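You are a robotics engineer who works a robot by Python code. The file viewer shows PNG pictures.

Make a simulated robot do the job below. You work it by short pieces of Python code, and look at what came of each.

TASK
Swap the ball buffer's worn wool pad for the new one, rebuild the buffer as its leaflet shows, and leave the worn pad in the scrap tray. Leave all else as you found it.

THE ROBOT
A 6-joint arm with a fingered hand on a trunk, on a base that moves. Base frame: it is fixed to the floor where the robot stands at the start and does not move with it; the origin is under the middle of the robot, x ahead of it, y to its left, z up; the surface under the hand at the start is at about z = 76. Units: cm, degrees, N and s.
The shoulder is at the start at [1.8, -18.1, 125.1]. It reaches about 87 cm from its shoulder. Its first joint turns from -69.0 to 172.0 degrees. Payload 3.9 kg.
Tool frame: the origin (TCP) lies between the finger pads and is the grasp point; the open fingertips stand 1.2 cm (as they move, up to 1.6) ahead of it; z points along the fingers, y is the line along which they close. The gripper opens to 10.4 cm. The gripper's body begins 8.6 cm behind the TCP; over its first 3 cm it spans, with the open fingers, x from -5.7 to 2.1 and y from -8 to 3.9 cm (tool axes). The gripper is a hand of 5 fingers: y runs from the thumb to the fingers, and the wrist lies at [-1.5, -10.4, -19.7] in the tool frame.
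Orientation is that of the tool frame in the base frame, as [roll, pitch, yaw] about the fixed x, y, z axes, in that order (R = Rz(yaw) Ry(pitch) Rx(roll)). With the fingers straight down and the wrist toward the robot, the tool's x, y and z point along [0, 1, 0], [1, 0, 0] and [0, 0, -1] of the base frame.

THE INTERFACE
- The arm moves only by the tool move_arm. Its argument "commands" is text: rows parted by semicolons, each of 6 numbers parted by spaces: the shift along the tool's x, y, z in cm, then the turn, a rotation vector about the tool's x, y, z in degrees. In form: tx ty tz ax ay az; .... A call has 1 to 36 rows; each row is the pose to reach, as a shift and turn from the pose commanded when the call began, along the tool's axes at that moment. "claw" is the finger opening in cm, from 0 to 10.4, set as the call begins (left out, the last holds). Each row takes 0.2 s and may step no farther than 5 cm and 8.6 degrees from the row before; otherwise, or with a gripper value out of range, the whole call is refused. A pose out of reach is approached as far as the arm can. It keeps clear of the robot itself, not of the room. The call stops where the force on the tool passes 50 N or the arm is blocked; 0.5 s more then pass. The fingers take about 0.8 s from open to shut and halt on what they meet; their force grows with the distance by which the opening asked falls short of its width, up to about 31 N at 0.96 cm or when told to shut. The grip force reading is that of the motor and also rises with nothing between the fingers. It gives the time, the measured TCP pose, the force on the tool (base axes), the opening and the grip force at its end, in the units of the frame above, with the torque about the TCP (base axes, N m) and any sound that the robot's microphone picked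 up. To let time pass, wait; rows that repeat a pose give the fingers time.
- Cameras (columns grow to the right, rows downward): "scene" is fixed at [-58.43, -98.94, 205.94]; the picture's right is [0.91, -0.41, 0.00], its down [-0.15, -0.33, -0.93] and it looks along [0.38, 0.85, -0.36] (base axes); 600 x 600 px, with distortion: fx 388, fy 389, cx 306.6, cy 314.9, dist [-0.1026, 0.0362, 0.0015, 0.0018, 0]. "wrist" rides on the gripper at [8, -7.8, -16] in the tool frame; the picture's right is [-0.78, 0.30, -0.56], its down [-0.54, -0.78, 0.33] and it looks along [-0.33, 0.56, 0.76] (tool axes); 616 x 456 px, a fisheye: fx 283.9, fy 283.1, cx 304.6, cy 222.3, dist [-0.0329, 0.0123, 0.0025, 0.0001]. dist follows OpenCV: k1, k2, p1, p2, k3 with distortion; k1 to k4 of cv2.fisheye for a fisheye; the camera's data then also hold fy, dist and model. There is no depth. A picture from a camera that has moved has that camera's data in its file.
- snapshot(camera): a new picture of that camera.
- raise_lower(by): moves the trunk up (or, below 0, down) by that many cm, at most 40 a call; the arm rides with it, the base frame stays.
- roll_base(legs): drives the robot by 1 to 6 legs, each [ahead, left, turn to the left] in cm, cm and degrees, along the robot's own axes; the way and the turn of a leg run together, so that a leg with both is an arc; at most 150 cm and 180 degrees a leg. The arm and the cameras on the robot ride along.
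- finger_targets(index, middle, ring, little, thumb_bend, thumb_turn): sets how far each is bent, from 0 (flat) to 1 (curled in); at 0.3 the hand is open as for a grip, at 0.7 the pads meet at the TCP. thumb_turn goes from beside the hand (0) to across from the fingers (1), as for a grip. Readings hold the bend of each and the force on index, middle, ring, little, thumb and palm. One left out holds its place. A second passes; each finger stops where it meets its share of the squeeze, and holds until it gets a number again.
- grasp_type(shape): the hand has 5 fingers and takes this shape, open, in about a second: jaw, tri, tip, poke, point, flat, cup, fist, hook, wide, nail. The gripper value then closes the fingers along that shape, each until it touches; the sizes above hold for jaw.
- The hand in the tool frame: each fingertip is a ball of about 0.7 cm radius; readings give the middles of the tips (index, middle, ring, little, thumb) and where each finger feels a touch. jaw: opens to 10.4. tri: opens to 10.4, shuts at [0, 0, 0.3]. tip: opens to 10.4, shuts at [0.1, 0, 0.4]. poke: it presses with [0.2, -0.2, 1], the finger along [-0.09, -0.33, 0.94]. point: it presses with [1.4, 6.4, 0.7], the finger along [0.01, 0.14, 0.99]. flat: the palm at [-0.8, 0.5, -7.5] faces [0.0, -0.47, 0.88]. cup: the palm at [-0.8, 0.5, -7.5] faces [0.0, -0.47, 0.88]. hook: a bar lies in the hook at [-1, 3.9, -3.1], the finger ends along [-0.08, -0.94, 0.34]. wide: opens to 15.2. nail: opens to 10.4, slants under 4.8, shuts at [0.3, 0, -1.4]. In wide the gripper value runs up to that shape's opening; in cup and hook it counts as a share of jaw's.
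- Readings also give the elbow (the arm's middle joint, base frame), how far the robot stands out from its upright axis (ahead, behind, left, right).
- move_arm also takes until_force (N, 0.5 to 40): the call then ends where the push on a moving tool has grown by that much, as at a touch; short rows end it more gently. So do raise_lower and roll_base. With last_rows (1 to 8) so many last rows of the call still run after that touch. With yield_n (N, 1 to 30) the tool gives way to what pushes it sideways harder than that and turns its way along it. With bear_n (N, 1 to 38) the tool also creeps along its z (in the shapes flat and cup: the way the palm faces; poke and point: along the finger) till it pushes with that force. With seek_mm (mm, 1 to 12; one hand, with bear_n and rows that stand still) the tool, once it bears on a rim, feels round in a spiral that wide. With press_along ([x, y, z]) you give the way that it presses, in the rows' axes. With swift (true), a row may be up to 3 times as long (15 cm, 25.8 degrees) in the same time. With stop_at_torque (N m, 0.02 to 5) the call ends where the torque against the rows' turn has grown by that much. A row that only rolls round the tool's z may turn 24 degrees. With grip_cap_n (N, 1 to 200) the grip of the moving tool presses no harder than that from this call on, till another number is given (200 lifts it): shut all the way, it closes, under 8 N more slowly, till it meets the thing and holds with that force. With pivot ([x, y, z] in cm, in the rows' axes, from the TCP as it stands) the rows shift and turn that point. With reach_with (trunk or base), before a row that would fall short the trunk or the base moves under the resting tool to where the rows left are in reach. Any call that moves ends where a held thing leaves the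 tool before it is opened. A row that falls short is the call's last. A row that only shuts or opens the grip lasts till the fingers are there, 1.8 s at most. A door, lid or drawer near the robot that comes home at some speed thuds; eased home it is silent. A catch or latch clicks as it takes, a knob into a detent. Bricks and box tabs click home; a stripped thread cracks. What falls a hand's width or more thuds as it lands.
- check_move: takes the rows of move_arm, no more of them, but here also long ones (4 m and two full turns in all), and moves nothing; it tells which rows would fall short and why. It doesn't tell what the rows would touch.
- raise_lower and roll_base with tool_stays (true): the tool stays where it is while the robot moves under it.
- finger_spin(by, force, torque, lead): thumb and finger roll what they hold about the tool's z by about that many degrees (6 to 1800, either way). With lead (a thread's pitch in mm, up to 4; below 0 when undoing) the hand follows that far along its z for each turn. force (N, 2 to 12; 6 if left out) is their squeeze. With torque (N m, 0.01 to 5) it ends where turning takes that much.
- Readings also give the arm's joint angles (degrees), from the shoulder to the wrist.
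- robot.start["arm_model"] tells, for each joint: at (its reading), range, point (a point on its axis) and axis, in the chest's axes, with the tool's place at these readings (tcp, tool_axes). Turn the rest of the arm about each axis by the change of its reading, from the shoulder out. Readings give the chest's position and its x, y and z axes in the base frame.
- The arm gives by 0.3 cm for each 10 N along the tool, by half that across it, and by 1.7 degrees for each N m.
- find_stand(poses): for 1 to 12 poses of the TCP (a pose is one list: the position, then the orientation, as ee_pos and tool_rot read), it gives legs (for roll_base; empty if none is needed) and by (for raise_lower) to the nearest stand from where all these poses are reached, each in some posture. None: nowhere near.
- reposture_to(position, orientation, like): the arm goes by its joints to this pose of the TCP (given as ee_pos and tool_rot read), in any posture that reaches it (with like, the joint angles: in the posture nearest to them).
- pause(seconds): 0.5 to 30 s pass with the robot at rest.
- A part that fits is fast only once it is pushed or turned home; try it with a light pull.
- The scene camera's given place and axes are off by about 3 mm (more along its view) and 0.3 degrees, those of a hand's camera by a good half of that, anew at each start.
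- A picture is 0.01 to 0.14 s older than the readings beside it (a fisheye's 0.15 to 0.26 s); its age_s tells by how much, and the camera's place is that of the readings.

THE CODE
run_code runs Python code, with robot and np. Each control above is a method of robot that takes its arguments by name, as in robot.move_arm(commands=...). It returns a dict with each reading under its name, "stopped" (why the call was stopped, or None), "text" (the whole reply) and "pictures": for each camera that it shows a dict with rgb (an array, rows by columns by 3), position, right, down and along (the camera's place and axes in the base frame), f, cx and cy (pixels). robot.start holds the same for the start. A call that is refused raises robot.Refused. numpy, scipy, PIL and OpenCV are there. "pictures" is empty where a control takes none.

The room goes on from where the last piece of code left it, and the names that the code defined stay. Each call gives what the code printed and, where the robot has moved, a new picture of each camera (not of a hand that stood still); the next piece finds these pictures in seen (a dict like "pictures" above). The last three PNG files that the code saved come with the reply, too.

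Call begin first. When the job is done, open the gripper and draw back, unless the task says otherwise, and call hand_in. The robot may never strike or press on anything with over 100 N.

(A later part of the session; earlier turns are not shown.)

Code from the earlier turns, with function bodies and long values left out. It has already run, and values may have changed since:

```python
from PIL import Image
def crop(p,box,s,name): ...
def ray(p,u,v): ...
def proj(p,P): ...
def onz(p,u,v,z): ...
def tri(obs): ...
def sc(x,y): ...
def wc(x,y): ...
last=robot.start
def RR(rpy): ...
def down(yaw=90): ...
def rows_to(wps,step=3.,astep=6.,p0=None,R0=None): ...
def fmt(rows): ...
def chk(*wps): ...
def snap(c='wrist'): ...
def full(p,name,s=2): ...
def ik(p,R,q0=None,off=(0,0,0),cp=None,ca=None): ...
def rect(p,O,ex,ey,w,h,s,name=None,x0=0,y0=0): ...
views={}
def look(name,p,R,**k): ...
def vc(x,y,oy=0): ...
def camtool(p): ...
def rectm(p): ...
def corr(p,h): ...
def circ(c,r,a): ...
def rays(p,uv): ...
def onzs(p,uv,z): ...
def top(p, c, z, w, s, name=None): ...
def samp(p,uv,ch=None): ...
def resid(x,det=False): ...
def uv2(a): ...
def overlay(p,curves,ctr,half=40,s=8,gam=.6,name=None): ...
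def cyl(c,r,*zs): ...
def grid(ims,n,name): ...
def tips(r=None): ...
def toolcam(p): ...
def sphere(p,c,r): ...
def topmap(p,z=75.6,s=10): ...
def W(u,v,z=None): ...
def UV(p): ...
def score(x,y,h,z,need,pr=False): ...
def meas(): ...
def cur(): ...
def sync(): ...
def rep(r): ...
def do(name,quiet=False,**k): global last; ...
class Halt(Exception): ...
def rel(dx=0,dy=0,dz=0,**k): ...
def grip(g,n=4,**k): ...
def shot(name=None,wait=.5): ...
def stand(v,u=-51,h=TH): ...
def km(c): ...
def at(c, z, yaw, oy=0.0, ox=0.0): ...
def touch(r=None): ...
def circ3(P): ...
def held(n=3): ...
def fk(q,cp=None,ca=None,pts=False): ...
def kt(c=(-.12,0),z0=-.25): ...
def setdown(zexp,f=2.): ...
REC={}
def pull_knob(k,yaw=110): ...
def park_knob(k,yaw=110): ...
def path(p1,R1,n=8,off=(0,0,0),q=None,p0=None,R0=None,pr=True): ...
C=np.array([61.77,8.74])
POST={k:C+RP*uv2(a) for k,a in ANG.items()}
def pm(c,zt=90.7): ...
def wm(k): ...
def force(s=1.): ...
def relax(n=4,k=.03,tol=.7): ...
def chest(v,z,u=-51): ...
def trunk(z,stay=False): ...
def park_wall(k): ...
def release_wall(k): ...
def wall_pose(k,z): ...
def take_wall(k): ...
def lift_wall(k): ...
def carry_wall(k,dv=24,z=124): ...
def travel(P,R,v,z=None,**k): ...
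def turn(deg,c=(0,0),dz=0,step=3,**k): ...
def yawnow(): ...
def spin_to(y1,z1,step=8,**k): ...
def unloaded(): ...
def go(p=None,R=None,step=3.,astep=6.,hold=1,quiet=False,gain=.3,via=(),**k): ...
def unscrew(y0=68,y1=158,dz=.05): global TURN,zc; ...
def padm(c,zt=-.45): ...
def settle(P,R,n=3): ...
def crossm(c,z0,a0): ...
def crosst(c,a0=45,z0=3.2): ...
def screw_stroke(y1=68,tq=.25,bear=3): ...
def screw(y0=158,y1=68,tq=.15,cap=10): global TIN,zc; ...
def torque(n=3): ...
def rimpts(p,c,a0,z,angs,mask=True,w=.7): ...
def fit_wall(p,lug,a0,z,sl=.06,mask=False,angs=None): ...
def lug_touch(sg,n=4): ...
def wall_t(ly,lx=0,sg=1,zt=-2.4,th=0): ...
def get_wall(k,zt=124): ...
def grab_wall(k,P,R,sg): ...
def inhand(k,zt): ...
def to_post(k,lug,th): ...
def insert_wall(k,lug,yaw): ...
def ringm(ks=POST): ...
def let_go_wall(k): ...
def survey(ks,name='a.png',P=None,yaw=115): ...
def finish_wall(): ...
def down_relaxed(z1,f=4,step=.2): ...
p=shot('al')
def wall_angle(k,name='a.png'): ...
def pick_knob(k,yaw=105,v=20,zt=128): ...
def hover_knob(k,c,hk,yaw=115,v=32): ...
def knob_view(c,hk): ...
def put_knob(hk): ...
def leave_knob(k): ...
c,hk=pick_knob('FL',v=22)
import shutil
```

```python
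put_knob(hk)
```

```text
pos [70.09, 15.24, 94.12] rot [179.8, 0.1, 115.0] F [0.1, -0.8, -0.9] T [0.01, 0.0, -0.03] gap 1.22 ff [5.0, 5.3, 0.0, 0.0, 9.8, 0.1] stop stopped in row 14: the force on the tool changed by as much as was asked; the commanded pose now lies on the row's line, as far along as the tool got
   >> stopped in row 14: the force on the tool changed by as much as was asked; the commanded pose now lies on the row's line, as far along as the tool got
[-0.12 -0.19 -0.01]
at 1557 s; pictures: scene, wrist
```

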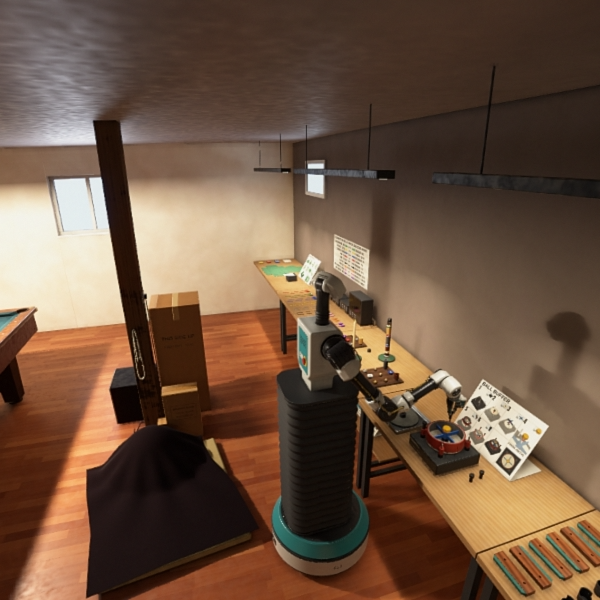

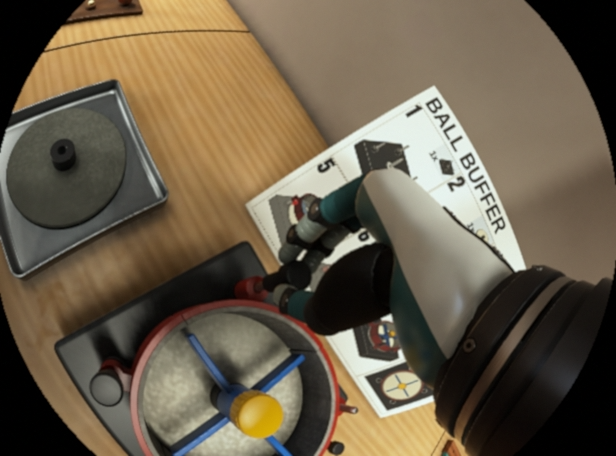

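```python
print(cur()[0],hk)
l=knob_view(c,hk);shutil.copy('a.png','b.png')
rel(dz=2.8,quiet=True,gain=.2)
l=knob_view(c,hk)
```

```text
[69.95 15.25 94.15] 3.6950000000000074
held: c [-0.03 -0.04] r 1.06 z [0.39 0.39 0.32] world [69.89 15.22 93.78] F [-0.39 -0.24 -0.3 ] ff [5.0, 5.3, 0.0, 0.0, 9.8, 0.0]
held: c [-0.18 -0.06] r 1.09 z [0.38 0.43 0.28] world [69.95 15.05 96.49] F [ 0.22 -0.07  0.  ] ff [4.5, 5.3, 0.0, 0.0, 9.6, 0.0]
at 1562 s; pictures: scene, wrist, b.png, a.png
```

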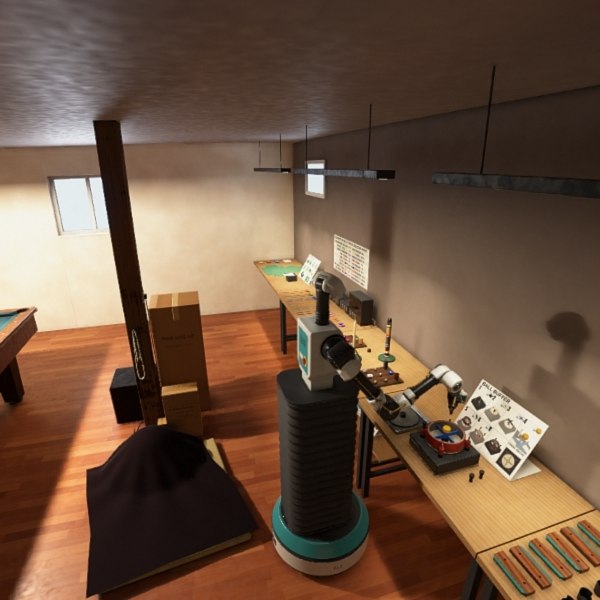

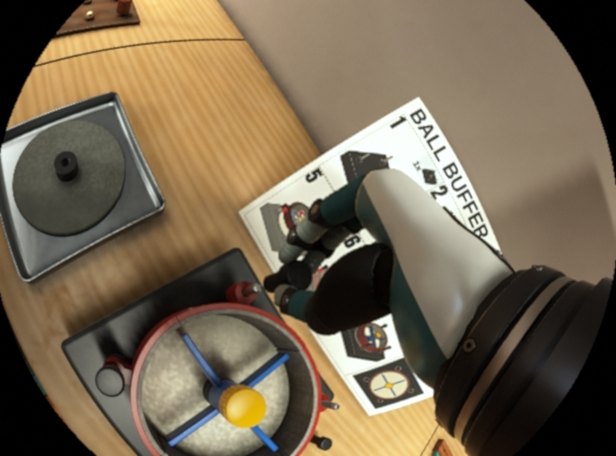

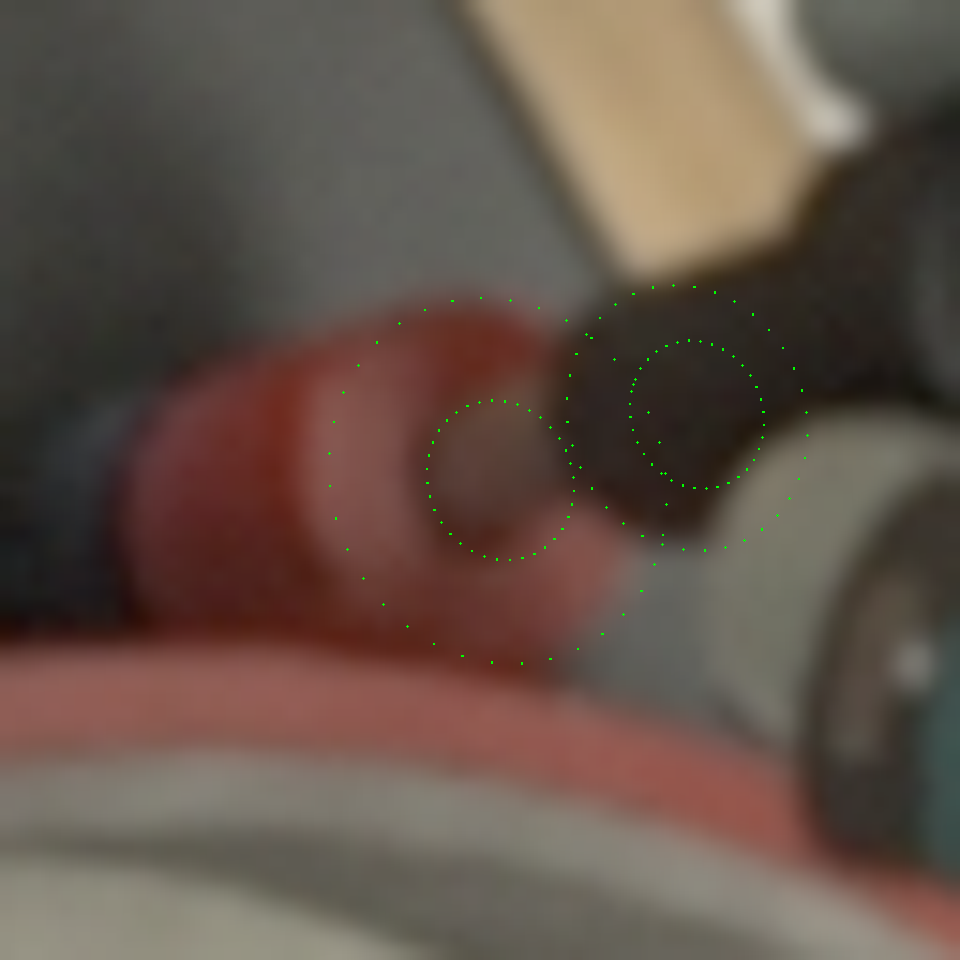

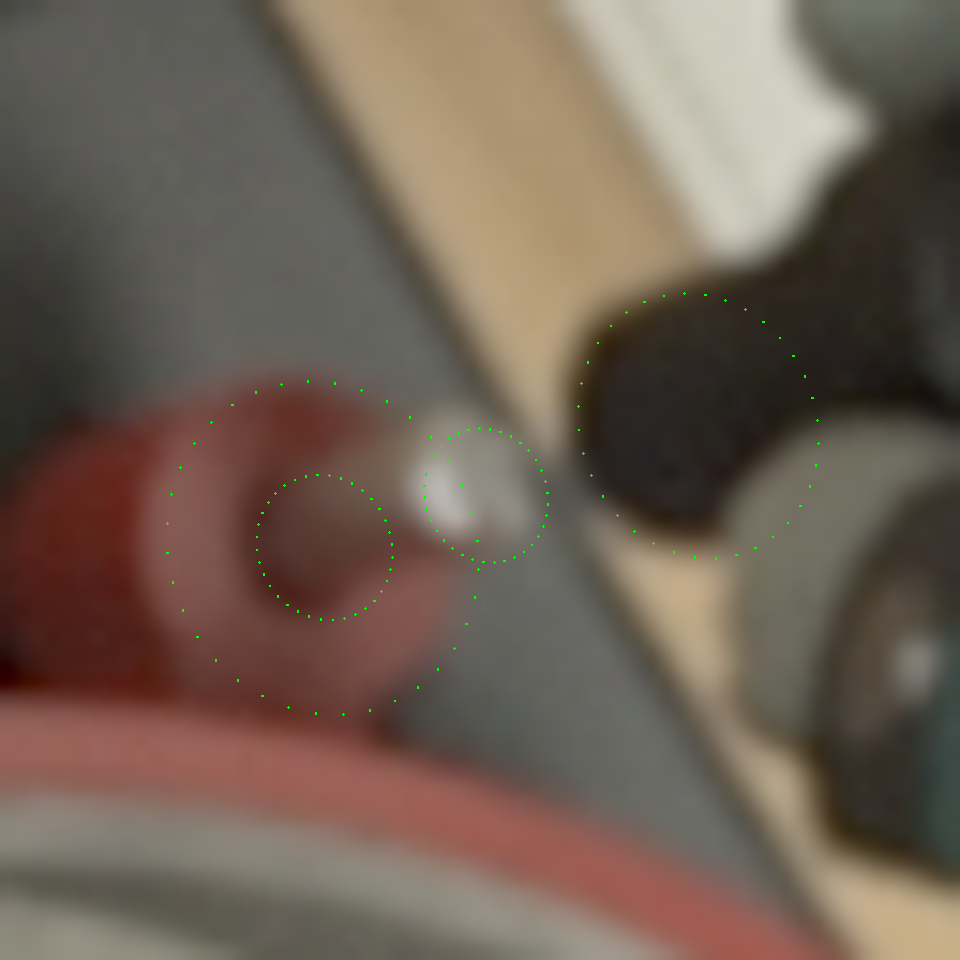

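```python
def tshift(dx,dy): go(cur()[0]+cur()[1].apply([dx,dy,0])*[1,1,0],None,quiet=True,gain=0)
def put_knob(hk,f=5):
    xy=cur()[0][:2];zf=88.1+hk
    go(np.r_[xy,zf+3.0],None,step=.6,quiet=True,gain=0)
    r=go(np.r_[xy,zf+1.6],None,step=.05,until_force=f,hold=0,gain=.1);F=force();print(F)
    if r['stopped']: return False
    relax(n=3,tol=1.)
    r=go(np.r_[cur()[0][:2],zf+.5],None,step=.1,until_force=4,hold=0,gain=.1);F=force();print(F)
    if r['stopped']: return False
    grip(0,n=2,grip_cap_n=22,quiet=True)
    r=go(np.r_[cur()[0][:2],zf-.9],None,step=.06,until_force=14,hold=0,gain=.1);F=force();print(F,last['ee_pos'],touch())
    return 'snap' in r['text']
tshift(.05,0)
ok=put_knob(hk);print(ok)
```

```text
pos [69.94, 15.44, 93.45] rot [179.7, 0.2, 115.0] F [0.8, 0.2, 0.8] T [0.02, -0.05, 0.0] gap 1.14 ff [5.8, 6.6, 0.1, 0.0, 9.4, 0.0] stop None
[ 1.05 -0.17  0.56]
relaxed 2 [ 0.42 -0.28  0.1 ]
pos [70.01, 15.25, 92.34] rot [179.7, 0.1, 115.0] F [0.5, 1.2, 0.6] T [0.03, 0.03, -0.02] gap 1.08 ff [6.0, 6.2, 0.1, 0.0, 9.1, 0.0] stop None
[ 0.15  0.76 -0.16]
pos [70.0, 15.31, 91.52] rot [179.4, 0.3, 114.8] F [-1.0, 1.5, 9.5] T [-0.05, 0.0, 0.03] gap 1.04 ff [8.7, 11.1, 0.0, 0.0, 21.3, 0.0] stop None
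   >> heard: snap
[-1.98  2.33  9.72] [70.0, 15.3, 91.52] [[0.74, 0.65, 0.23], [-0.75, 0.81, 0.37], None, None, [-0.04, -1.05, 0.26]]
True
at 1585 s; pictures: scene, wrist
```

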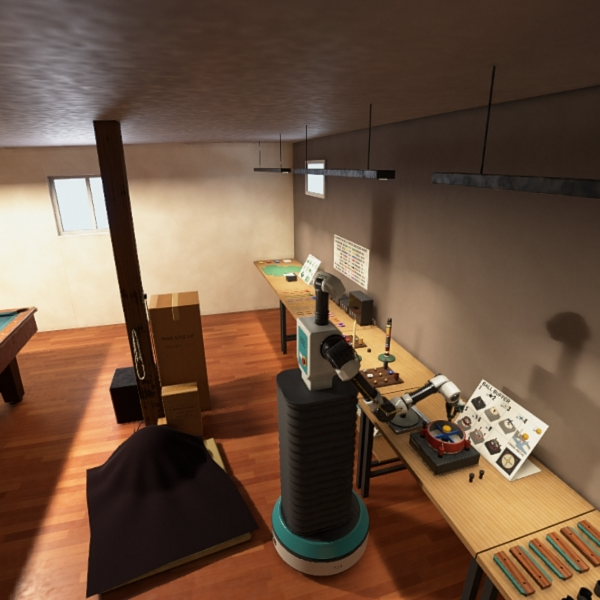

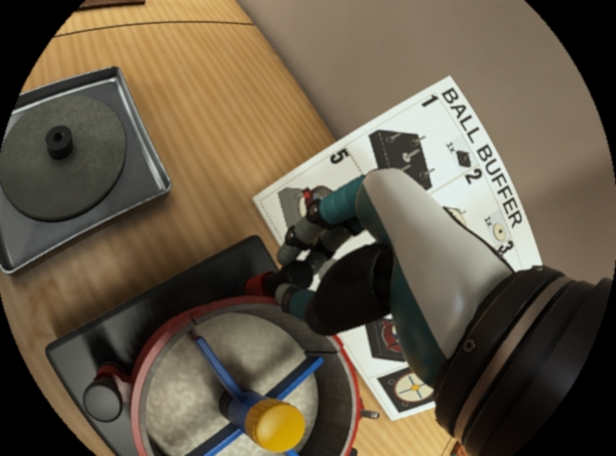

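```python
leave_knob('FL')
c,hk=pick_knob('FR',v=20)
shutil.copy('a.png','b.png')
l=hover_knob('FR',c,hk,yaw=110,v=20)
```

```text
[-0.15  2.31  4.32]
base [13.28, 35.08, -6.7] tcp [60.47, 0.64, 97.03] None
knob in tool frame [0.   0.05]
held: c [0.03 0.27] r 1.08 z [0.26 0.3  0.3 ] world [ 61.47 -10.37  79.42] F [-0.08  0.64 -0.06] ff [5.9, 7.2, 0.1, 0.0, 12.6, 0.0]
held: c [-0.    0.27] r 1.09 z [0.33 0.29 0.3 ] world [ 61.34 -10.24  82.43] F [ 0.19 -0.14 -0.29] ff [6.0, 7.2, 0.0, 0.1, 12.6, 0.0]
held: c [-0.    0.24] r 1.06 z [0.3  0.29 0.27] world [68.37  0.41 96.61] F [-0.05  0.05 -0.18] ff [5.8, 7.3, 0.1, 0.0, 11.9, 0.0]
at 1622 s; pictures: scene, wrist, c.png, b.png, a.png
```

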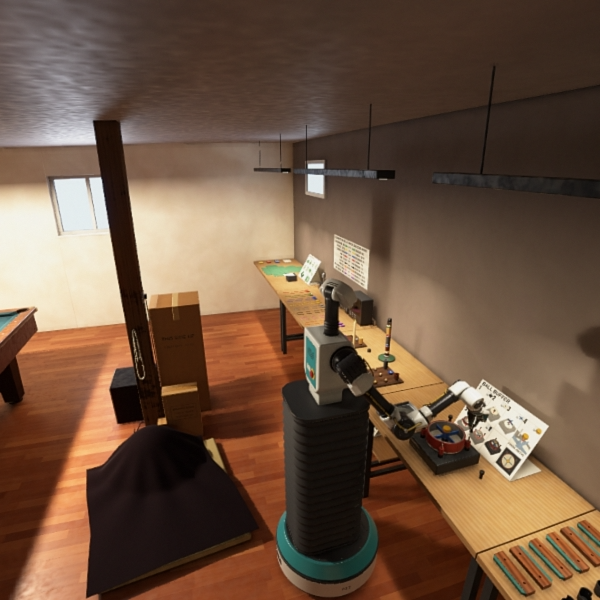

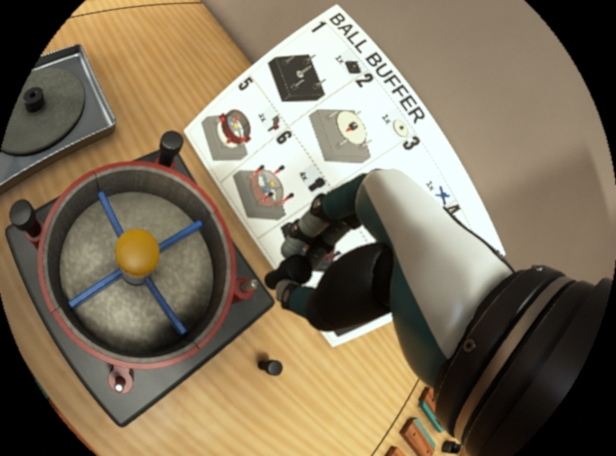

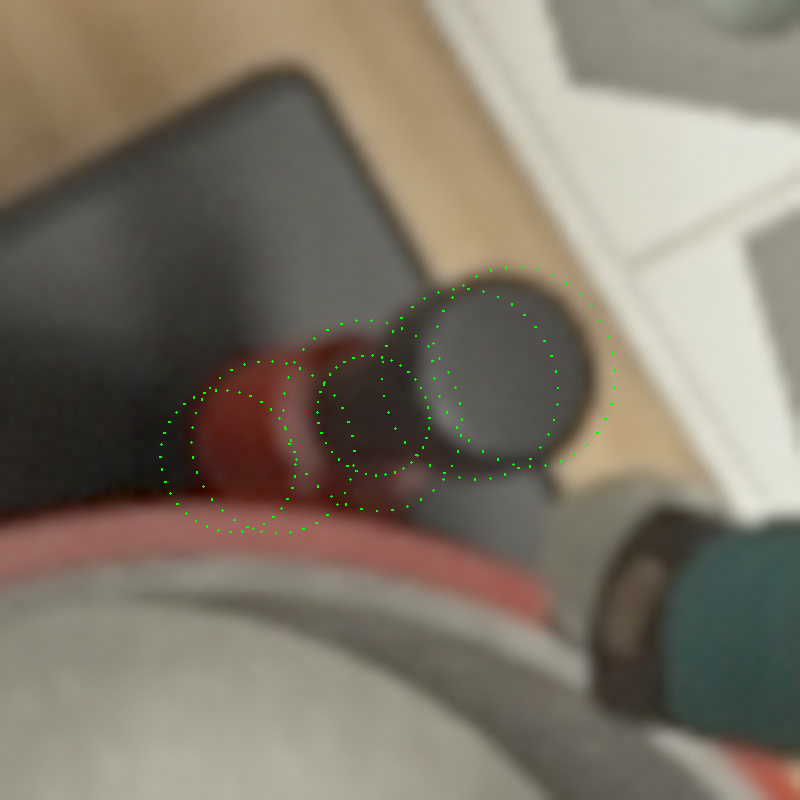

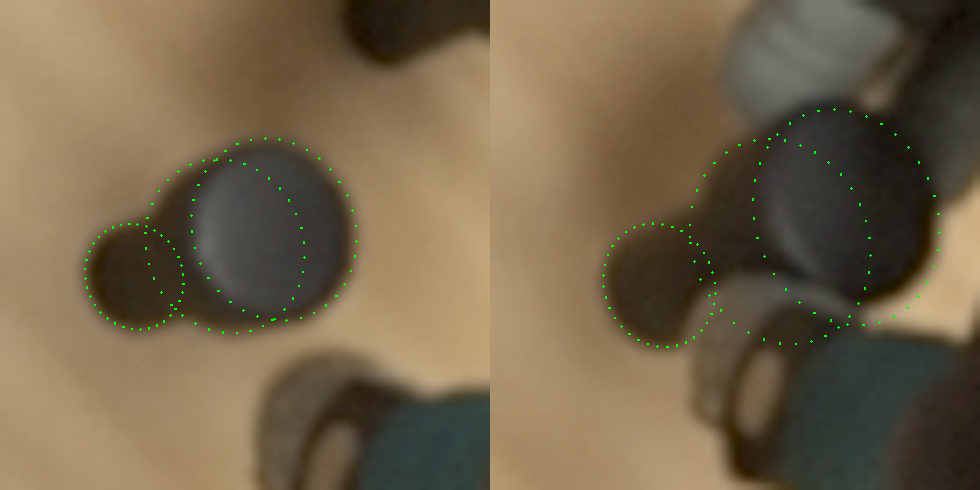

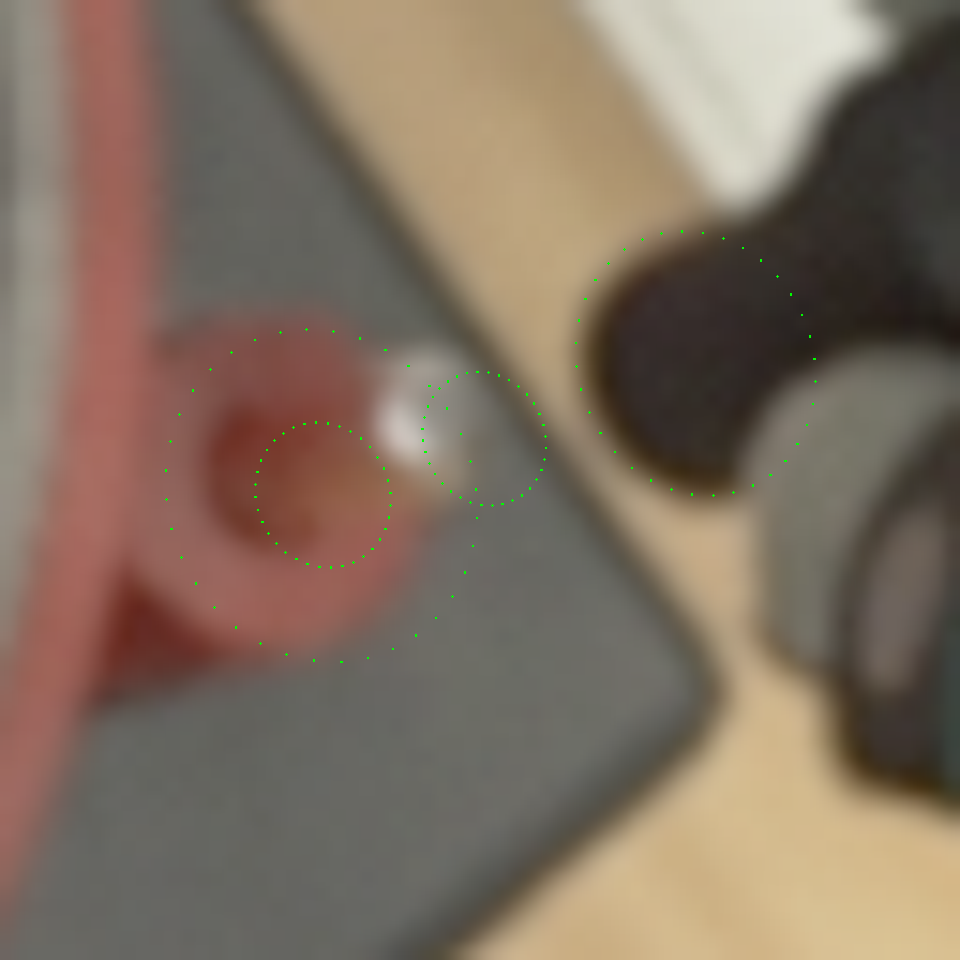

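```python
def px2tool(du,dv,l,zt_):
    tc=toolcam(views['kv']);uv=proj(tc,np.r_[l,zt_])[0]+[du,dv];return (onzs(tc,uv,zt_)[0]-np.r_[l,zt_])[:2]
d=px2tool(-3.2,-1.3,l,cur()[0][2]-90.55);print(d)
tshift(*d)
l=knob_view(c,hk)
```

```text
[ 0.32 -0.04]
held: c [-0.02  0.26] r 1.08 z [0.31 0.29 0.32] world [68.19  0.59 96.49] F [-0.14  0.07  0.09] ff [6.3, 5.7, 0.0, 0.0, 12.2, 0.0]
at 1625 s; pictures: scene, wrist, a.png
```

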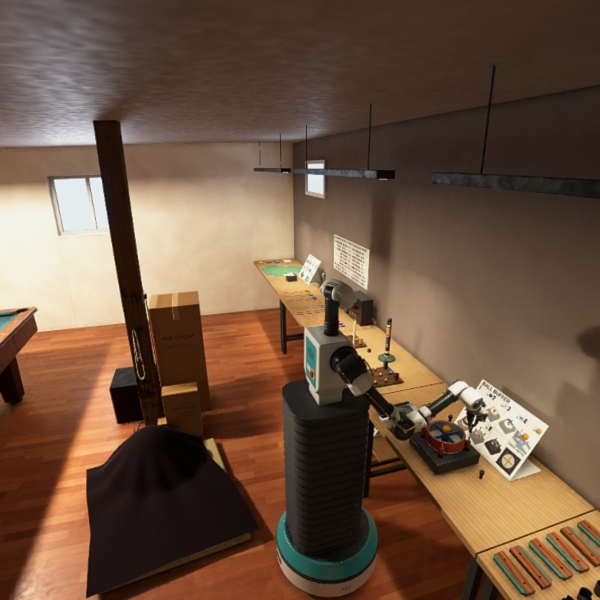

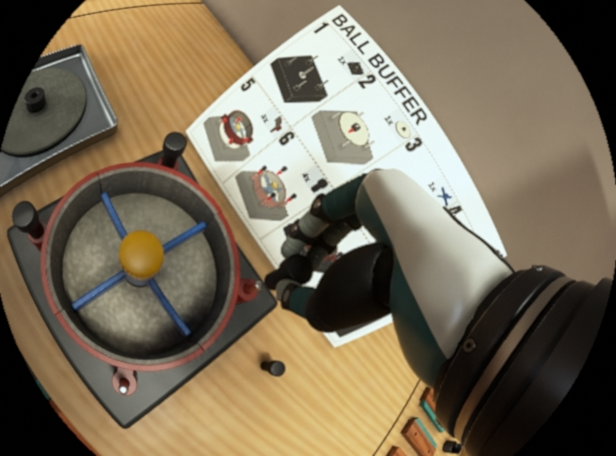

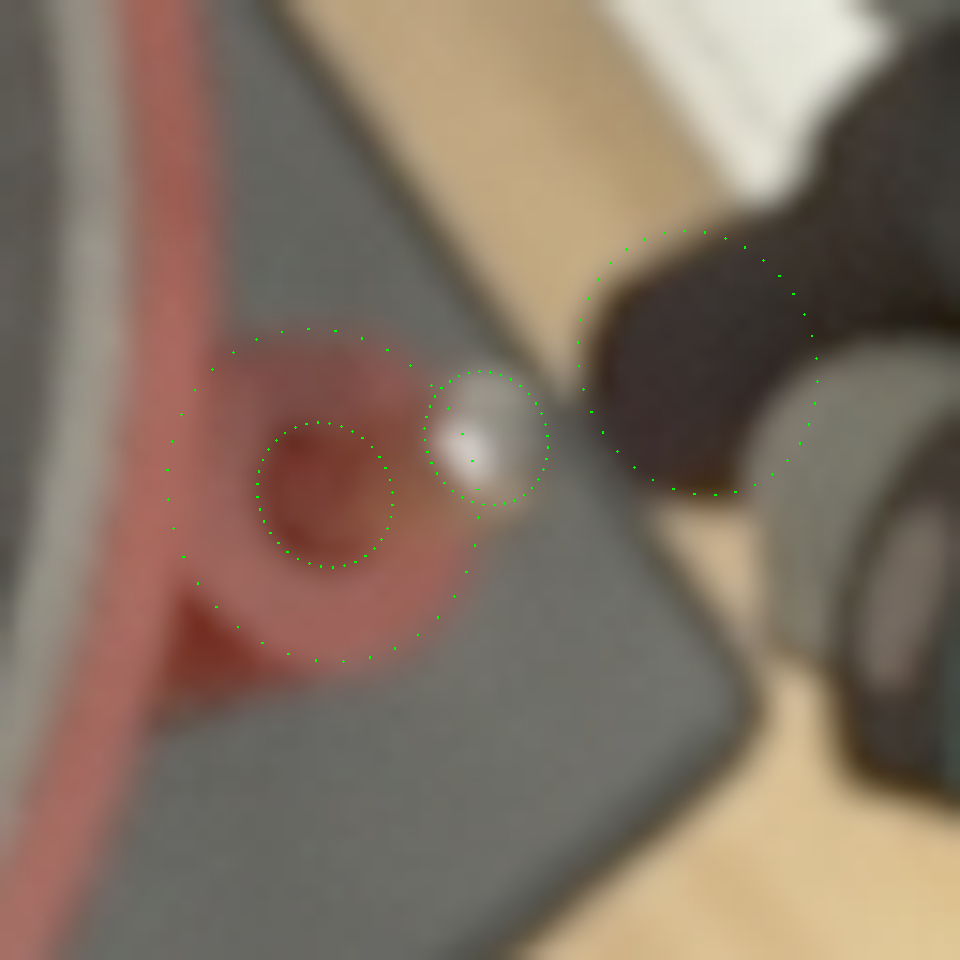

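```python
ok=put_knob(hk);print(ok)
```

```text
pos [67.94, 0.6, 94.16] rot [179.9, -0.1, 109.8] F [0.4, 0.7, 0.6] T [-0.03, 0.03, -0.01] gap 1.62 ff [6.8, 6.0, 0.0, 0.0, 12.6, 0.1] stop stopped in row 21: the force on the tool changed by as much as was asked; the commanded pose now lies on the row's line, as far along as the tool got
   >> stopped in row 21: the force on the tool changed by as much as was asked; the commanded pose now lies on the row's line, as far along as the tool got
[-0.38  0.19  0.81]
False
at 1632 s; pictures: scene, wrist
```

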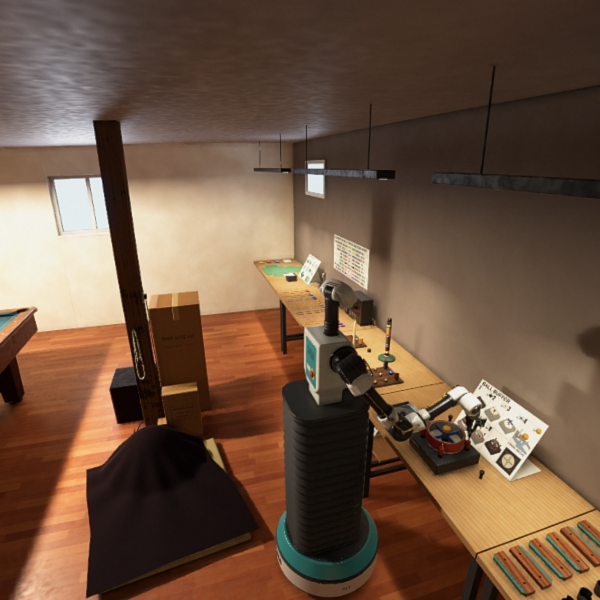

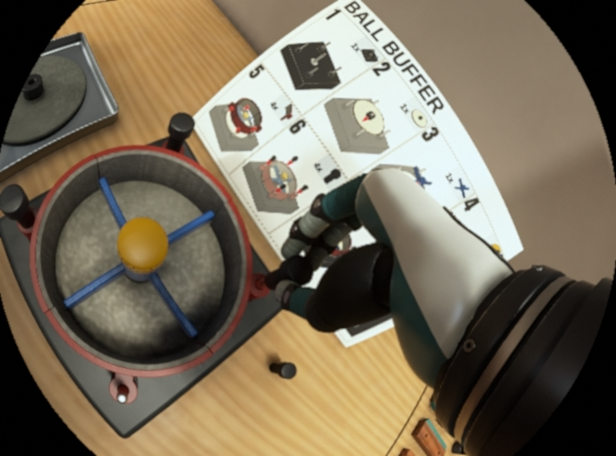

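```python
print(cur()[0],hk)
l=knob_view(c,hk);shutil.copy('a.png','b.png')
rel(dz=2.8,quiet=True,gain=.1)
l=knob_view(c,hk)
```

```text
[67.88  0.63 94.16] 3.6670000000000016
held: c [0.02 0.17] r 1.07 z [0.31 0.33 0.38] world [68.1   0.68 93.85] F [-0.08 -0.04  1.45] ff [6.3, 5.1, 0.1, 0.1, 8.2, 0.0]
held: c [0.02 0.18] r 1.06 z [0.31 0.45 0.28] world [67.97  0.65 96.58] F [-0.19  0.32 -0.17] ff [5.9, 5.4, 0.0, 0.0, 7.9, 0.0]
at 1637 s; pictures: scene, wrist, b.png, a.png
```

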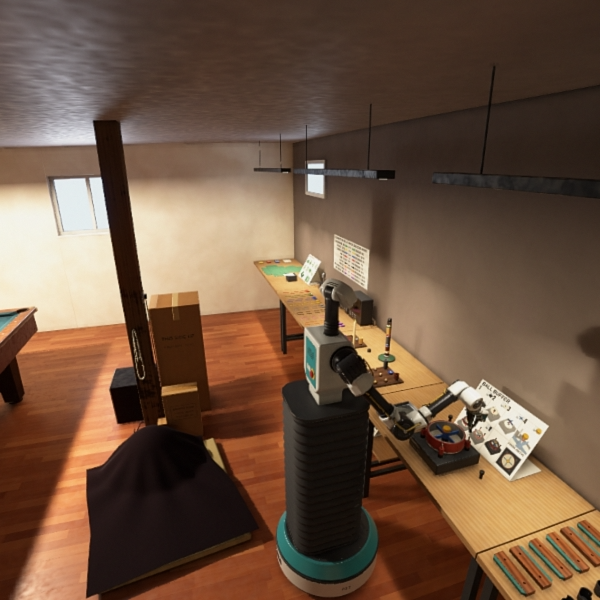

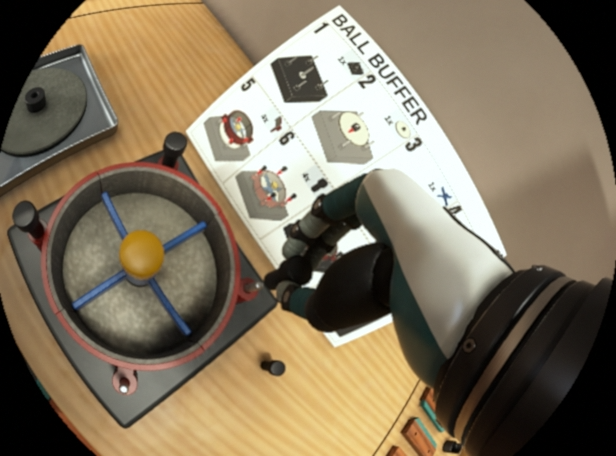

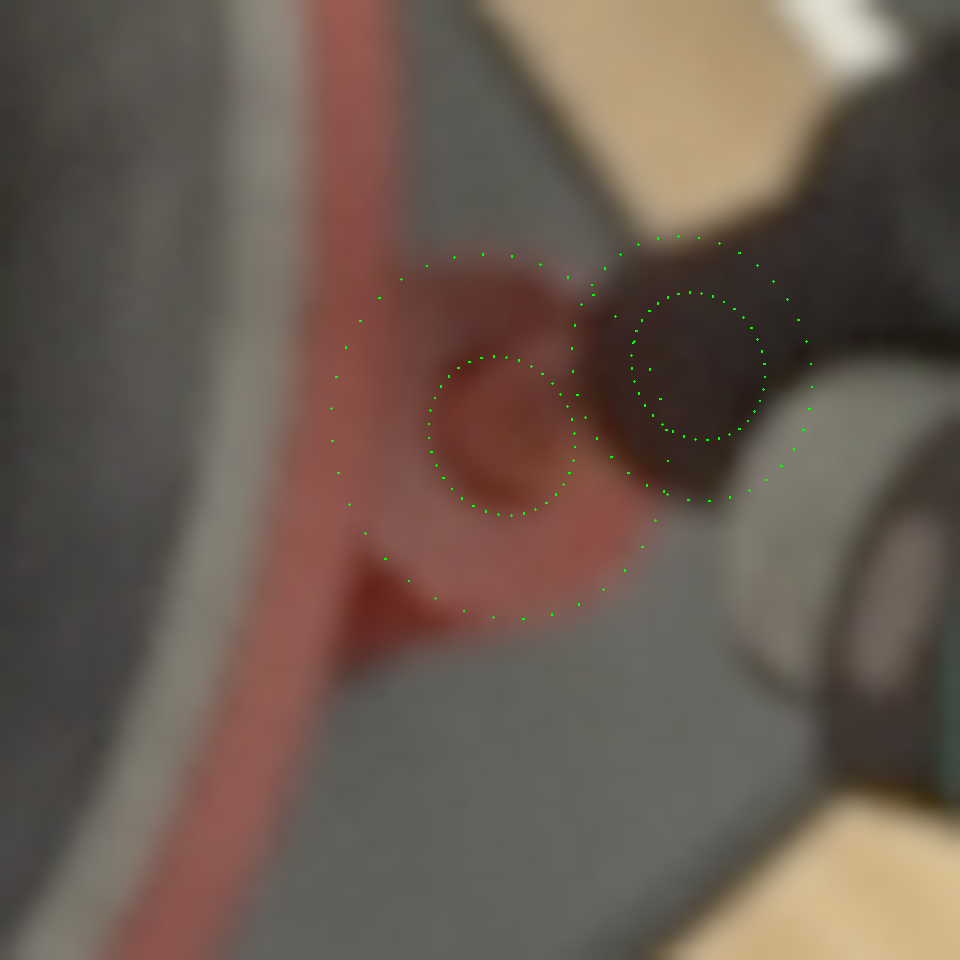

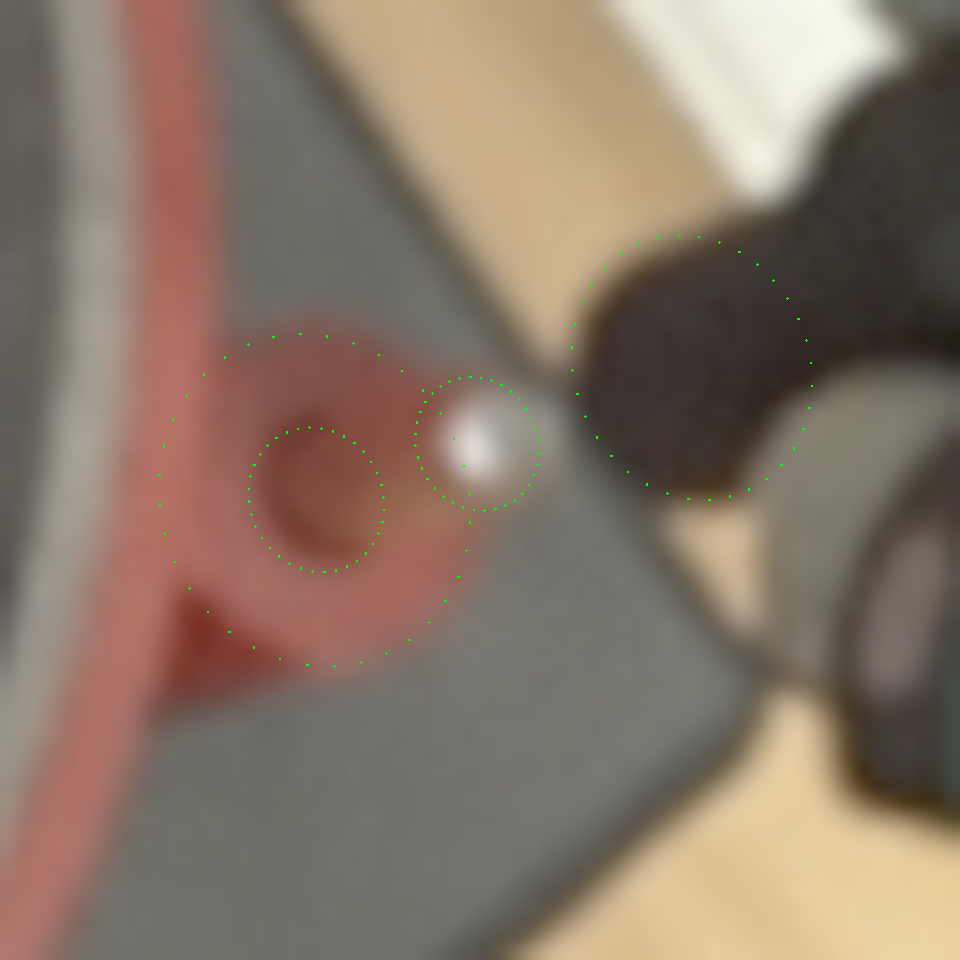

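```python
rel(.12,-.09,0,quiet=True,gain=0)
ok=put_knob(hk);print(ok)
```

```text
pos [68.05, 0.44, 93.18] rot [179.8, -0.1, 109.9] F [1.4, 1.3, 0.4] T [0.03, -0.02, 0.02] gap 1.61 ff [8.1, 7.1, 0.0, 0.0, 11.3, 0.0] stop None
[ 1.81  1.24 -0.14]
relaxed 2 [0.99 1.08 0.03]
pos [68.14, 0.53, 92.06] rot [-179.7, 0.0, 109.9] F [-1.0, 1.7, 0.5] T [0.04, 0.0, 0.05] gap 1.6 ff [7.9, 7.0, 0.1, 0.0, 12.1, 0.1] stop None
[-0.54  1.01  0.21]
pos [68.11, 0.5, 91.44] rot [179.9, 0.4, 110.0] F [-3.4, 0.7, 8.6] T [0.0, 0.0, 0.06] gap 1.49 ff [12.6, 9.4, 0.0, 0.1, 21.9, 0.0] stop None
   >> heard: snap
[-3.64  1.41  9.78] [68.11, 0.49, 91.44] [[0.61, 1.16, 0.37], [-0.64, 1.11, 0.33], None, None, [0.03, -0.93, 0.31]]
True
at 1661 s; pictures: scene, wrist
```

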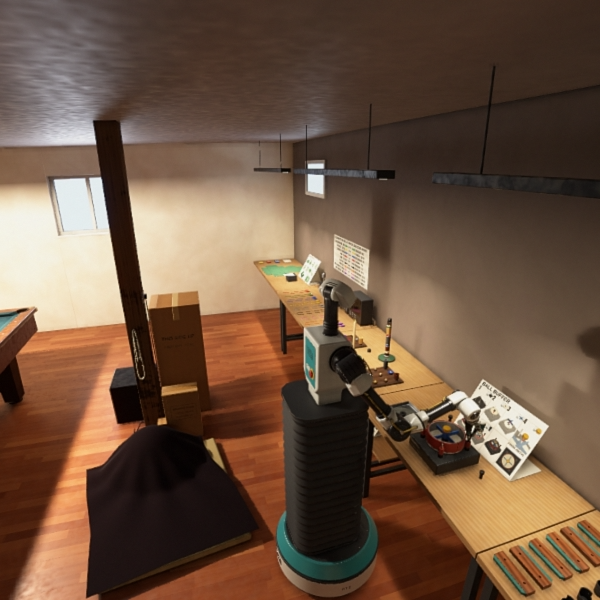

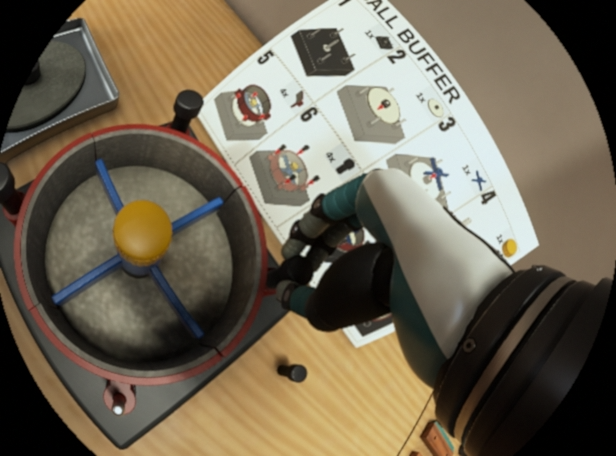

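```python
leave_knob('FR')
q,e=ik(at(REC['kNR']['park'],79.7,105),down(105));print(q,e);assert e<.01 and q[3]>20
c,hk=pick_knob('NR',v=20)
shutil.copy('a.png','b.png')
l=hover_knob('NR',c,hk,yaw=110,v=20)
```

```text
[-2.21 -0.01  4.52]
[ 36.93  22.2    0.    44.96  43.91 -55.81 -46.59] 3.5653925479539935e-13
knob in tool frame [-0.05  0.  ]
held: c [-0.07 -0.11] r 1.04 z [0.51 0.38 0.37] world [ 66.66 -10.82  79.43] F [0.27 0.1  0.79] ff [4.5, 5.7, 0.1, 0.1, 9.5, 0.0]
held: c [-0.11 -0.1 ] r 1.05 z [0.49 0.38 0.27] world [ 66.69 -10.99  82.3 ] F [ 0.04 -0.09  0.02] ff [4.4, 5.4, 0.0, 0.0, 9.2, 0.1]
held: c [-0.09 -0.18] r 1.08 z [0.41 0.44 0.28] world [53.67  2.44 96.57] F [-0.12  0.    0.25] ff [3.8, 5.9, 0.0, 0.0, 9.4, 0.0]
at 1697 s; pictures: scene, wrist, c.png, b.png, a.png
```

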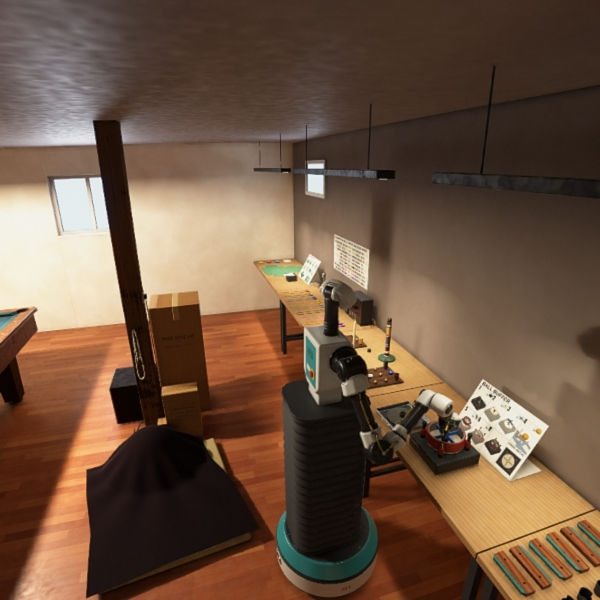

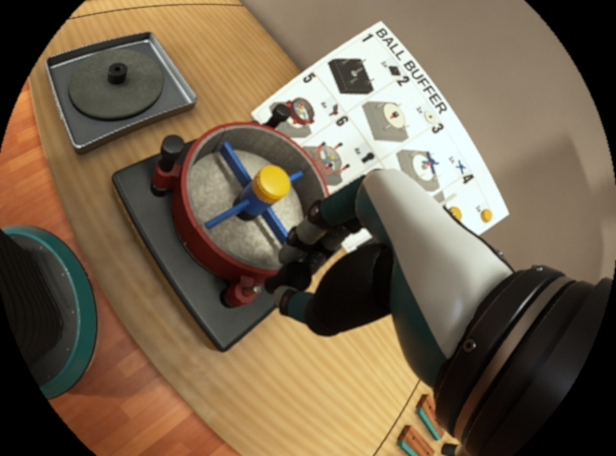

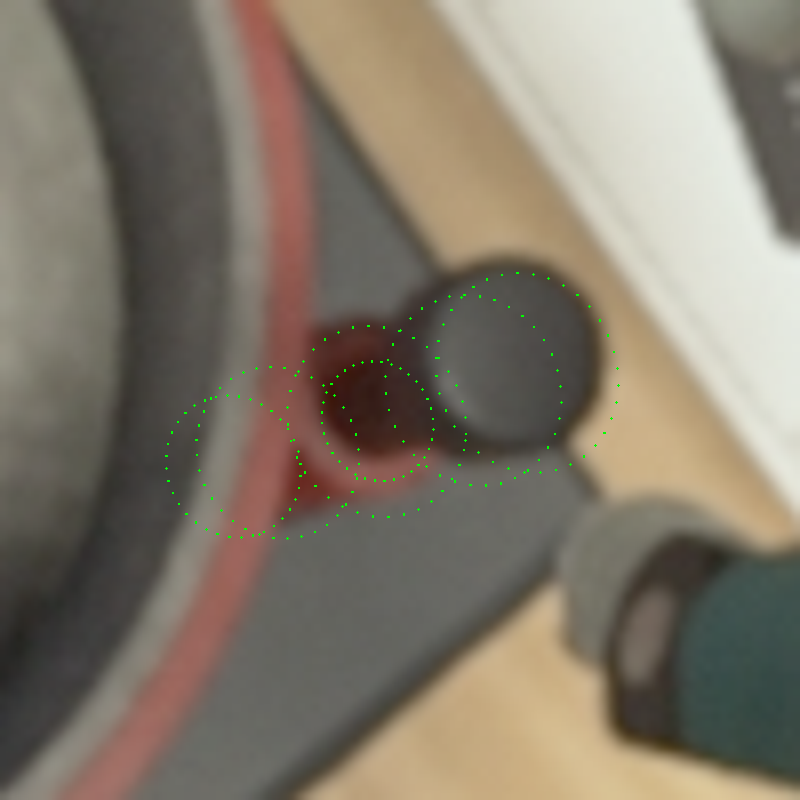

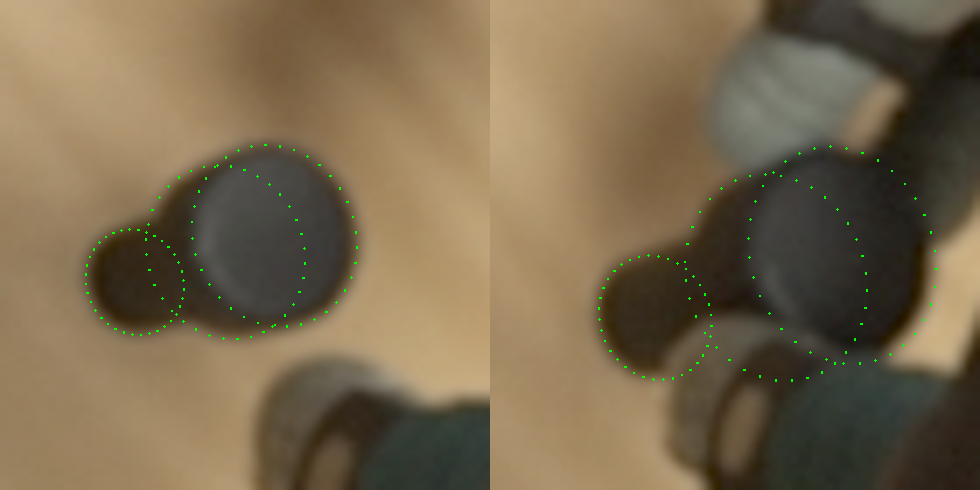

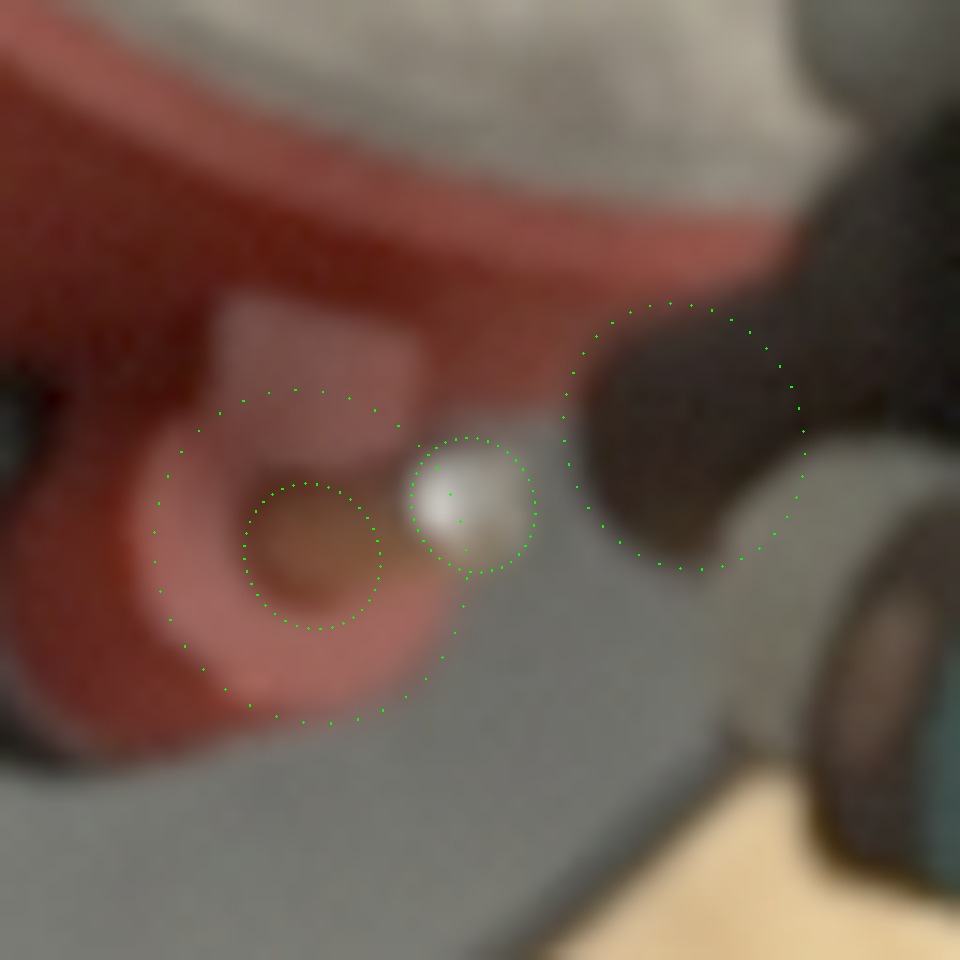

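```python
d=px2tool(-.4,-.6,l,cur()[0][2]-90.55);print(d);tshift(*d)
ok=put_knob(hk);print(ok)
```

```text
[0.06 0.03]
pos [53.71, 2.57, 93.44] rot [179.8, 0.0, 109.8] F [1.1, 0.4, -0.2] T [0.0, -0.02, -0.01] gap 1.18 ff [4.2, 6.3, 0.1, 0.0, 9.1, 0.0] stop None
[0.32 0.17 0.14]
relaxed 0 [ 0.31  0.24 -0.31]
pos [53.69, 2.6, 92.2] rot [179.8, 0.1, 109.8] F [0.7, -1.3, 0.3] T [-0.01, -0.01, -0.03] gap 1.18 ff [4.5, 6.3, 0.1, 0.0, 9.2, 0.1] stop None
[ 0.95 -0.15  0.12]
pos [53.7, 2.54, 91.41] rot [179.4, 0.2, 110.0] F [0.6, -1.2, 10.0] T [-0.01, 0.07, 0.02] gap 1.1 ff [12.8, 18.0, 0.0, 0.0, 22.4, 0.0] stop None
   >> heard: snap
[-0.06 -0.67 10.03] [53.67, 2.69, 91.4] [[0.56, 0.57, 0.33], [-0.87, 0.78, 0.25], None, None, [-0.07, -1.23, 0.36]]
True
at 1717 s; pictures: scene, wrist
```

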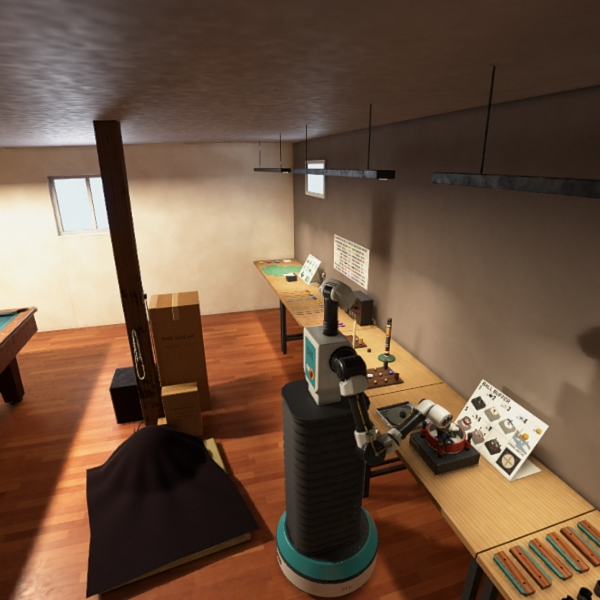

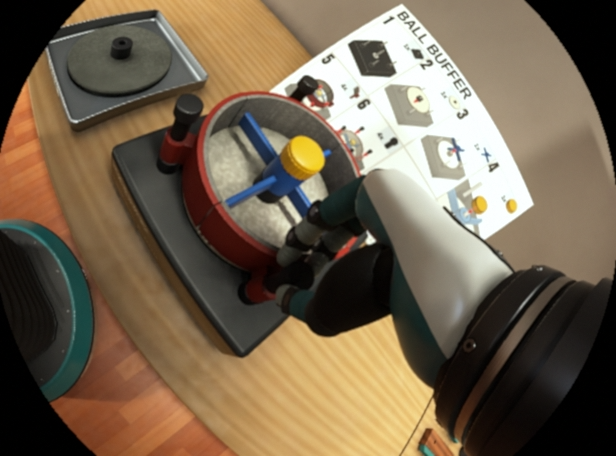

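```python
leave_knob('NR')
survey(['FL','NL','NR','FR'],P=np.r_[C+[4,-8.5],97.5],yaw=110)
go((46.1,-3.9,97.1),down(114.7),step=2,quiet=True)
p=shot('fin7')
def g_(p,box,s): 
    im=Image.fromarray((255*(p['rgb']/255.)**.7).astype(np.uint8)).crop(box);return np.array(im.resize((int(im.width*s),int(im.height*s)),Image.LANCZOS))
grid([g_(views['v7'],(140,55,380,285),3.2),g_(p,(140,55,380,285),3.2)],2,'b.png')
go(W(-6,-18.5,96),down(120),step=2,quiet=True)
go((55.56,-9.01,83),down(120),step=2,quiet=True)
p=shot('finc')
grid([g_(views['c1'],(130,0,440,160),3.6),g_(p,(130,0,440,160),3.6)],1,'c.png')
```

```text
[-0.36 -2.33  3.44]
FL [0.15 0.1 ] angle 0.1 57 0.014
NL [ 0.04 -0.05] angle 1.5 57 0.014
NR [0.18 0.1 ] angle -1.0 57 0.012
FR [ 0.01 -0.01] angle -0.6 57 0.013
   >> out of reach, approached as far as the arm can: row 10 (row 10: the arm can't take that pose from this posture; short by 0.5 cm and 0.0 degrees)
Traceback (most recent call last):
  File "code125", line 4, in <module>
    go((46.1,-3.9,97.1),down(114.7),step=2,quiet=True)
    ~~^^^^^^^^^^^^^^^^^^^^^^^^^^^^^^^^^^^^^^^^^^^^^^^^
  File "code62", line 24, in go
    if short or (r['stopped'] and not any(x in k for x in('until_force','bear_n','stop_at_torque'))): raise Halt(r['stopped'] or 'reach')
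                                                                                                      ^^^^^^^^^^^^^^^^^^^^^^^^^^^^^^^^^^^
Halt: reach
at 1730 s; pictures: scene, wrist, c.png, a.png
```

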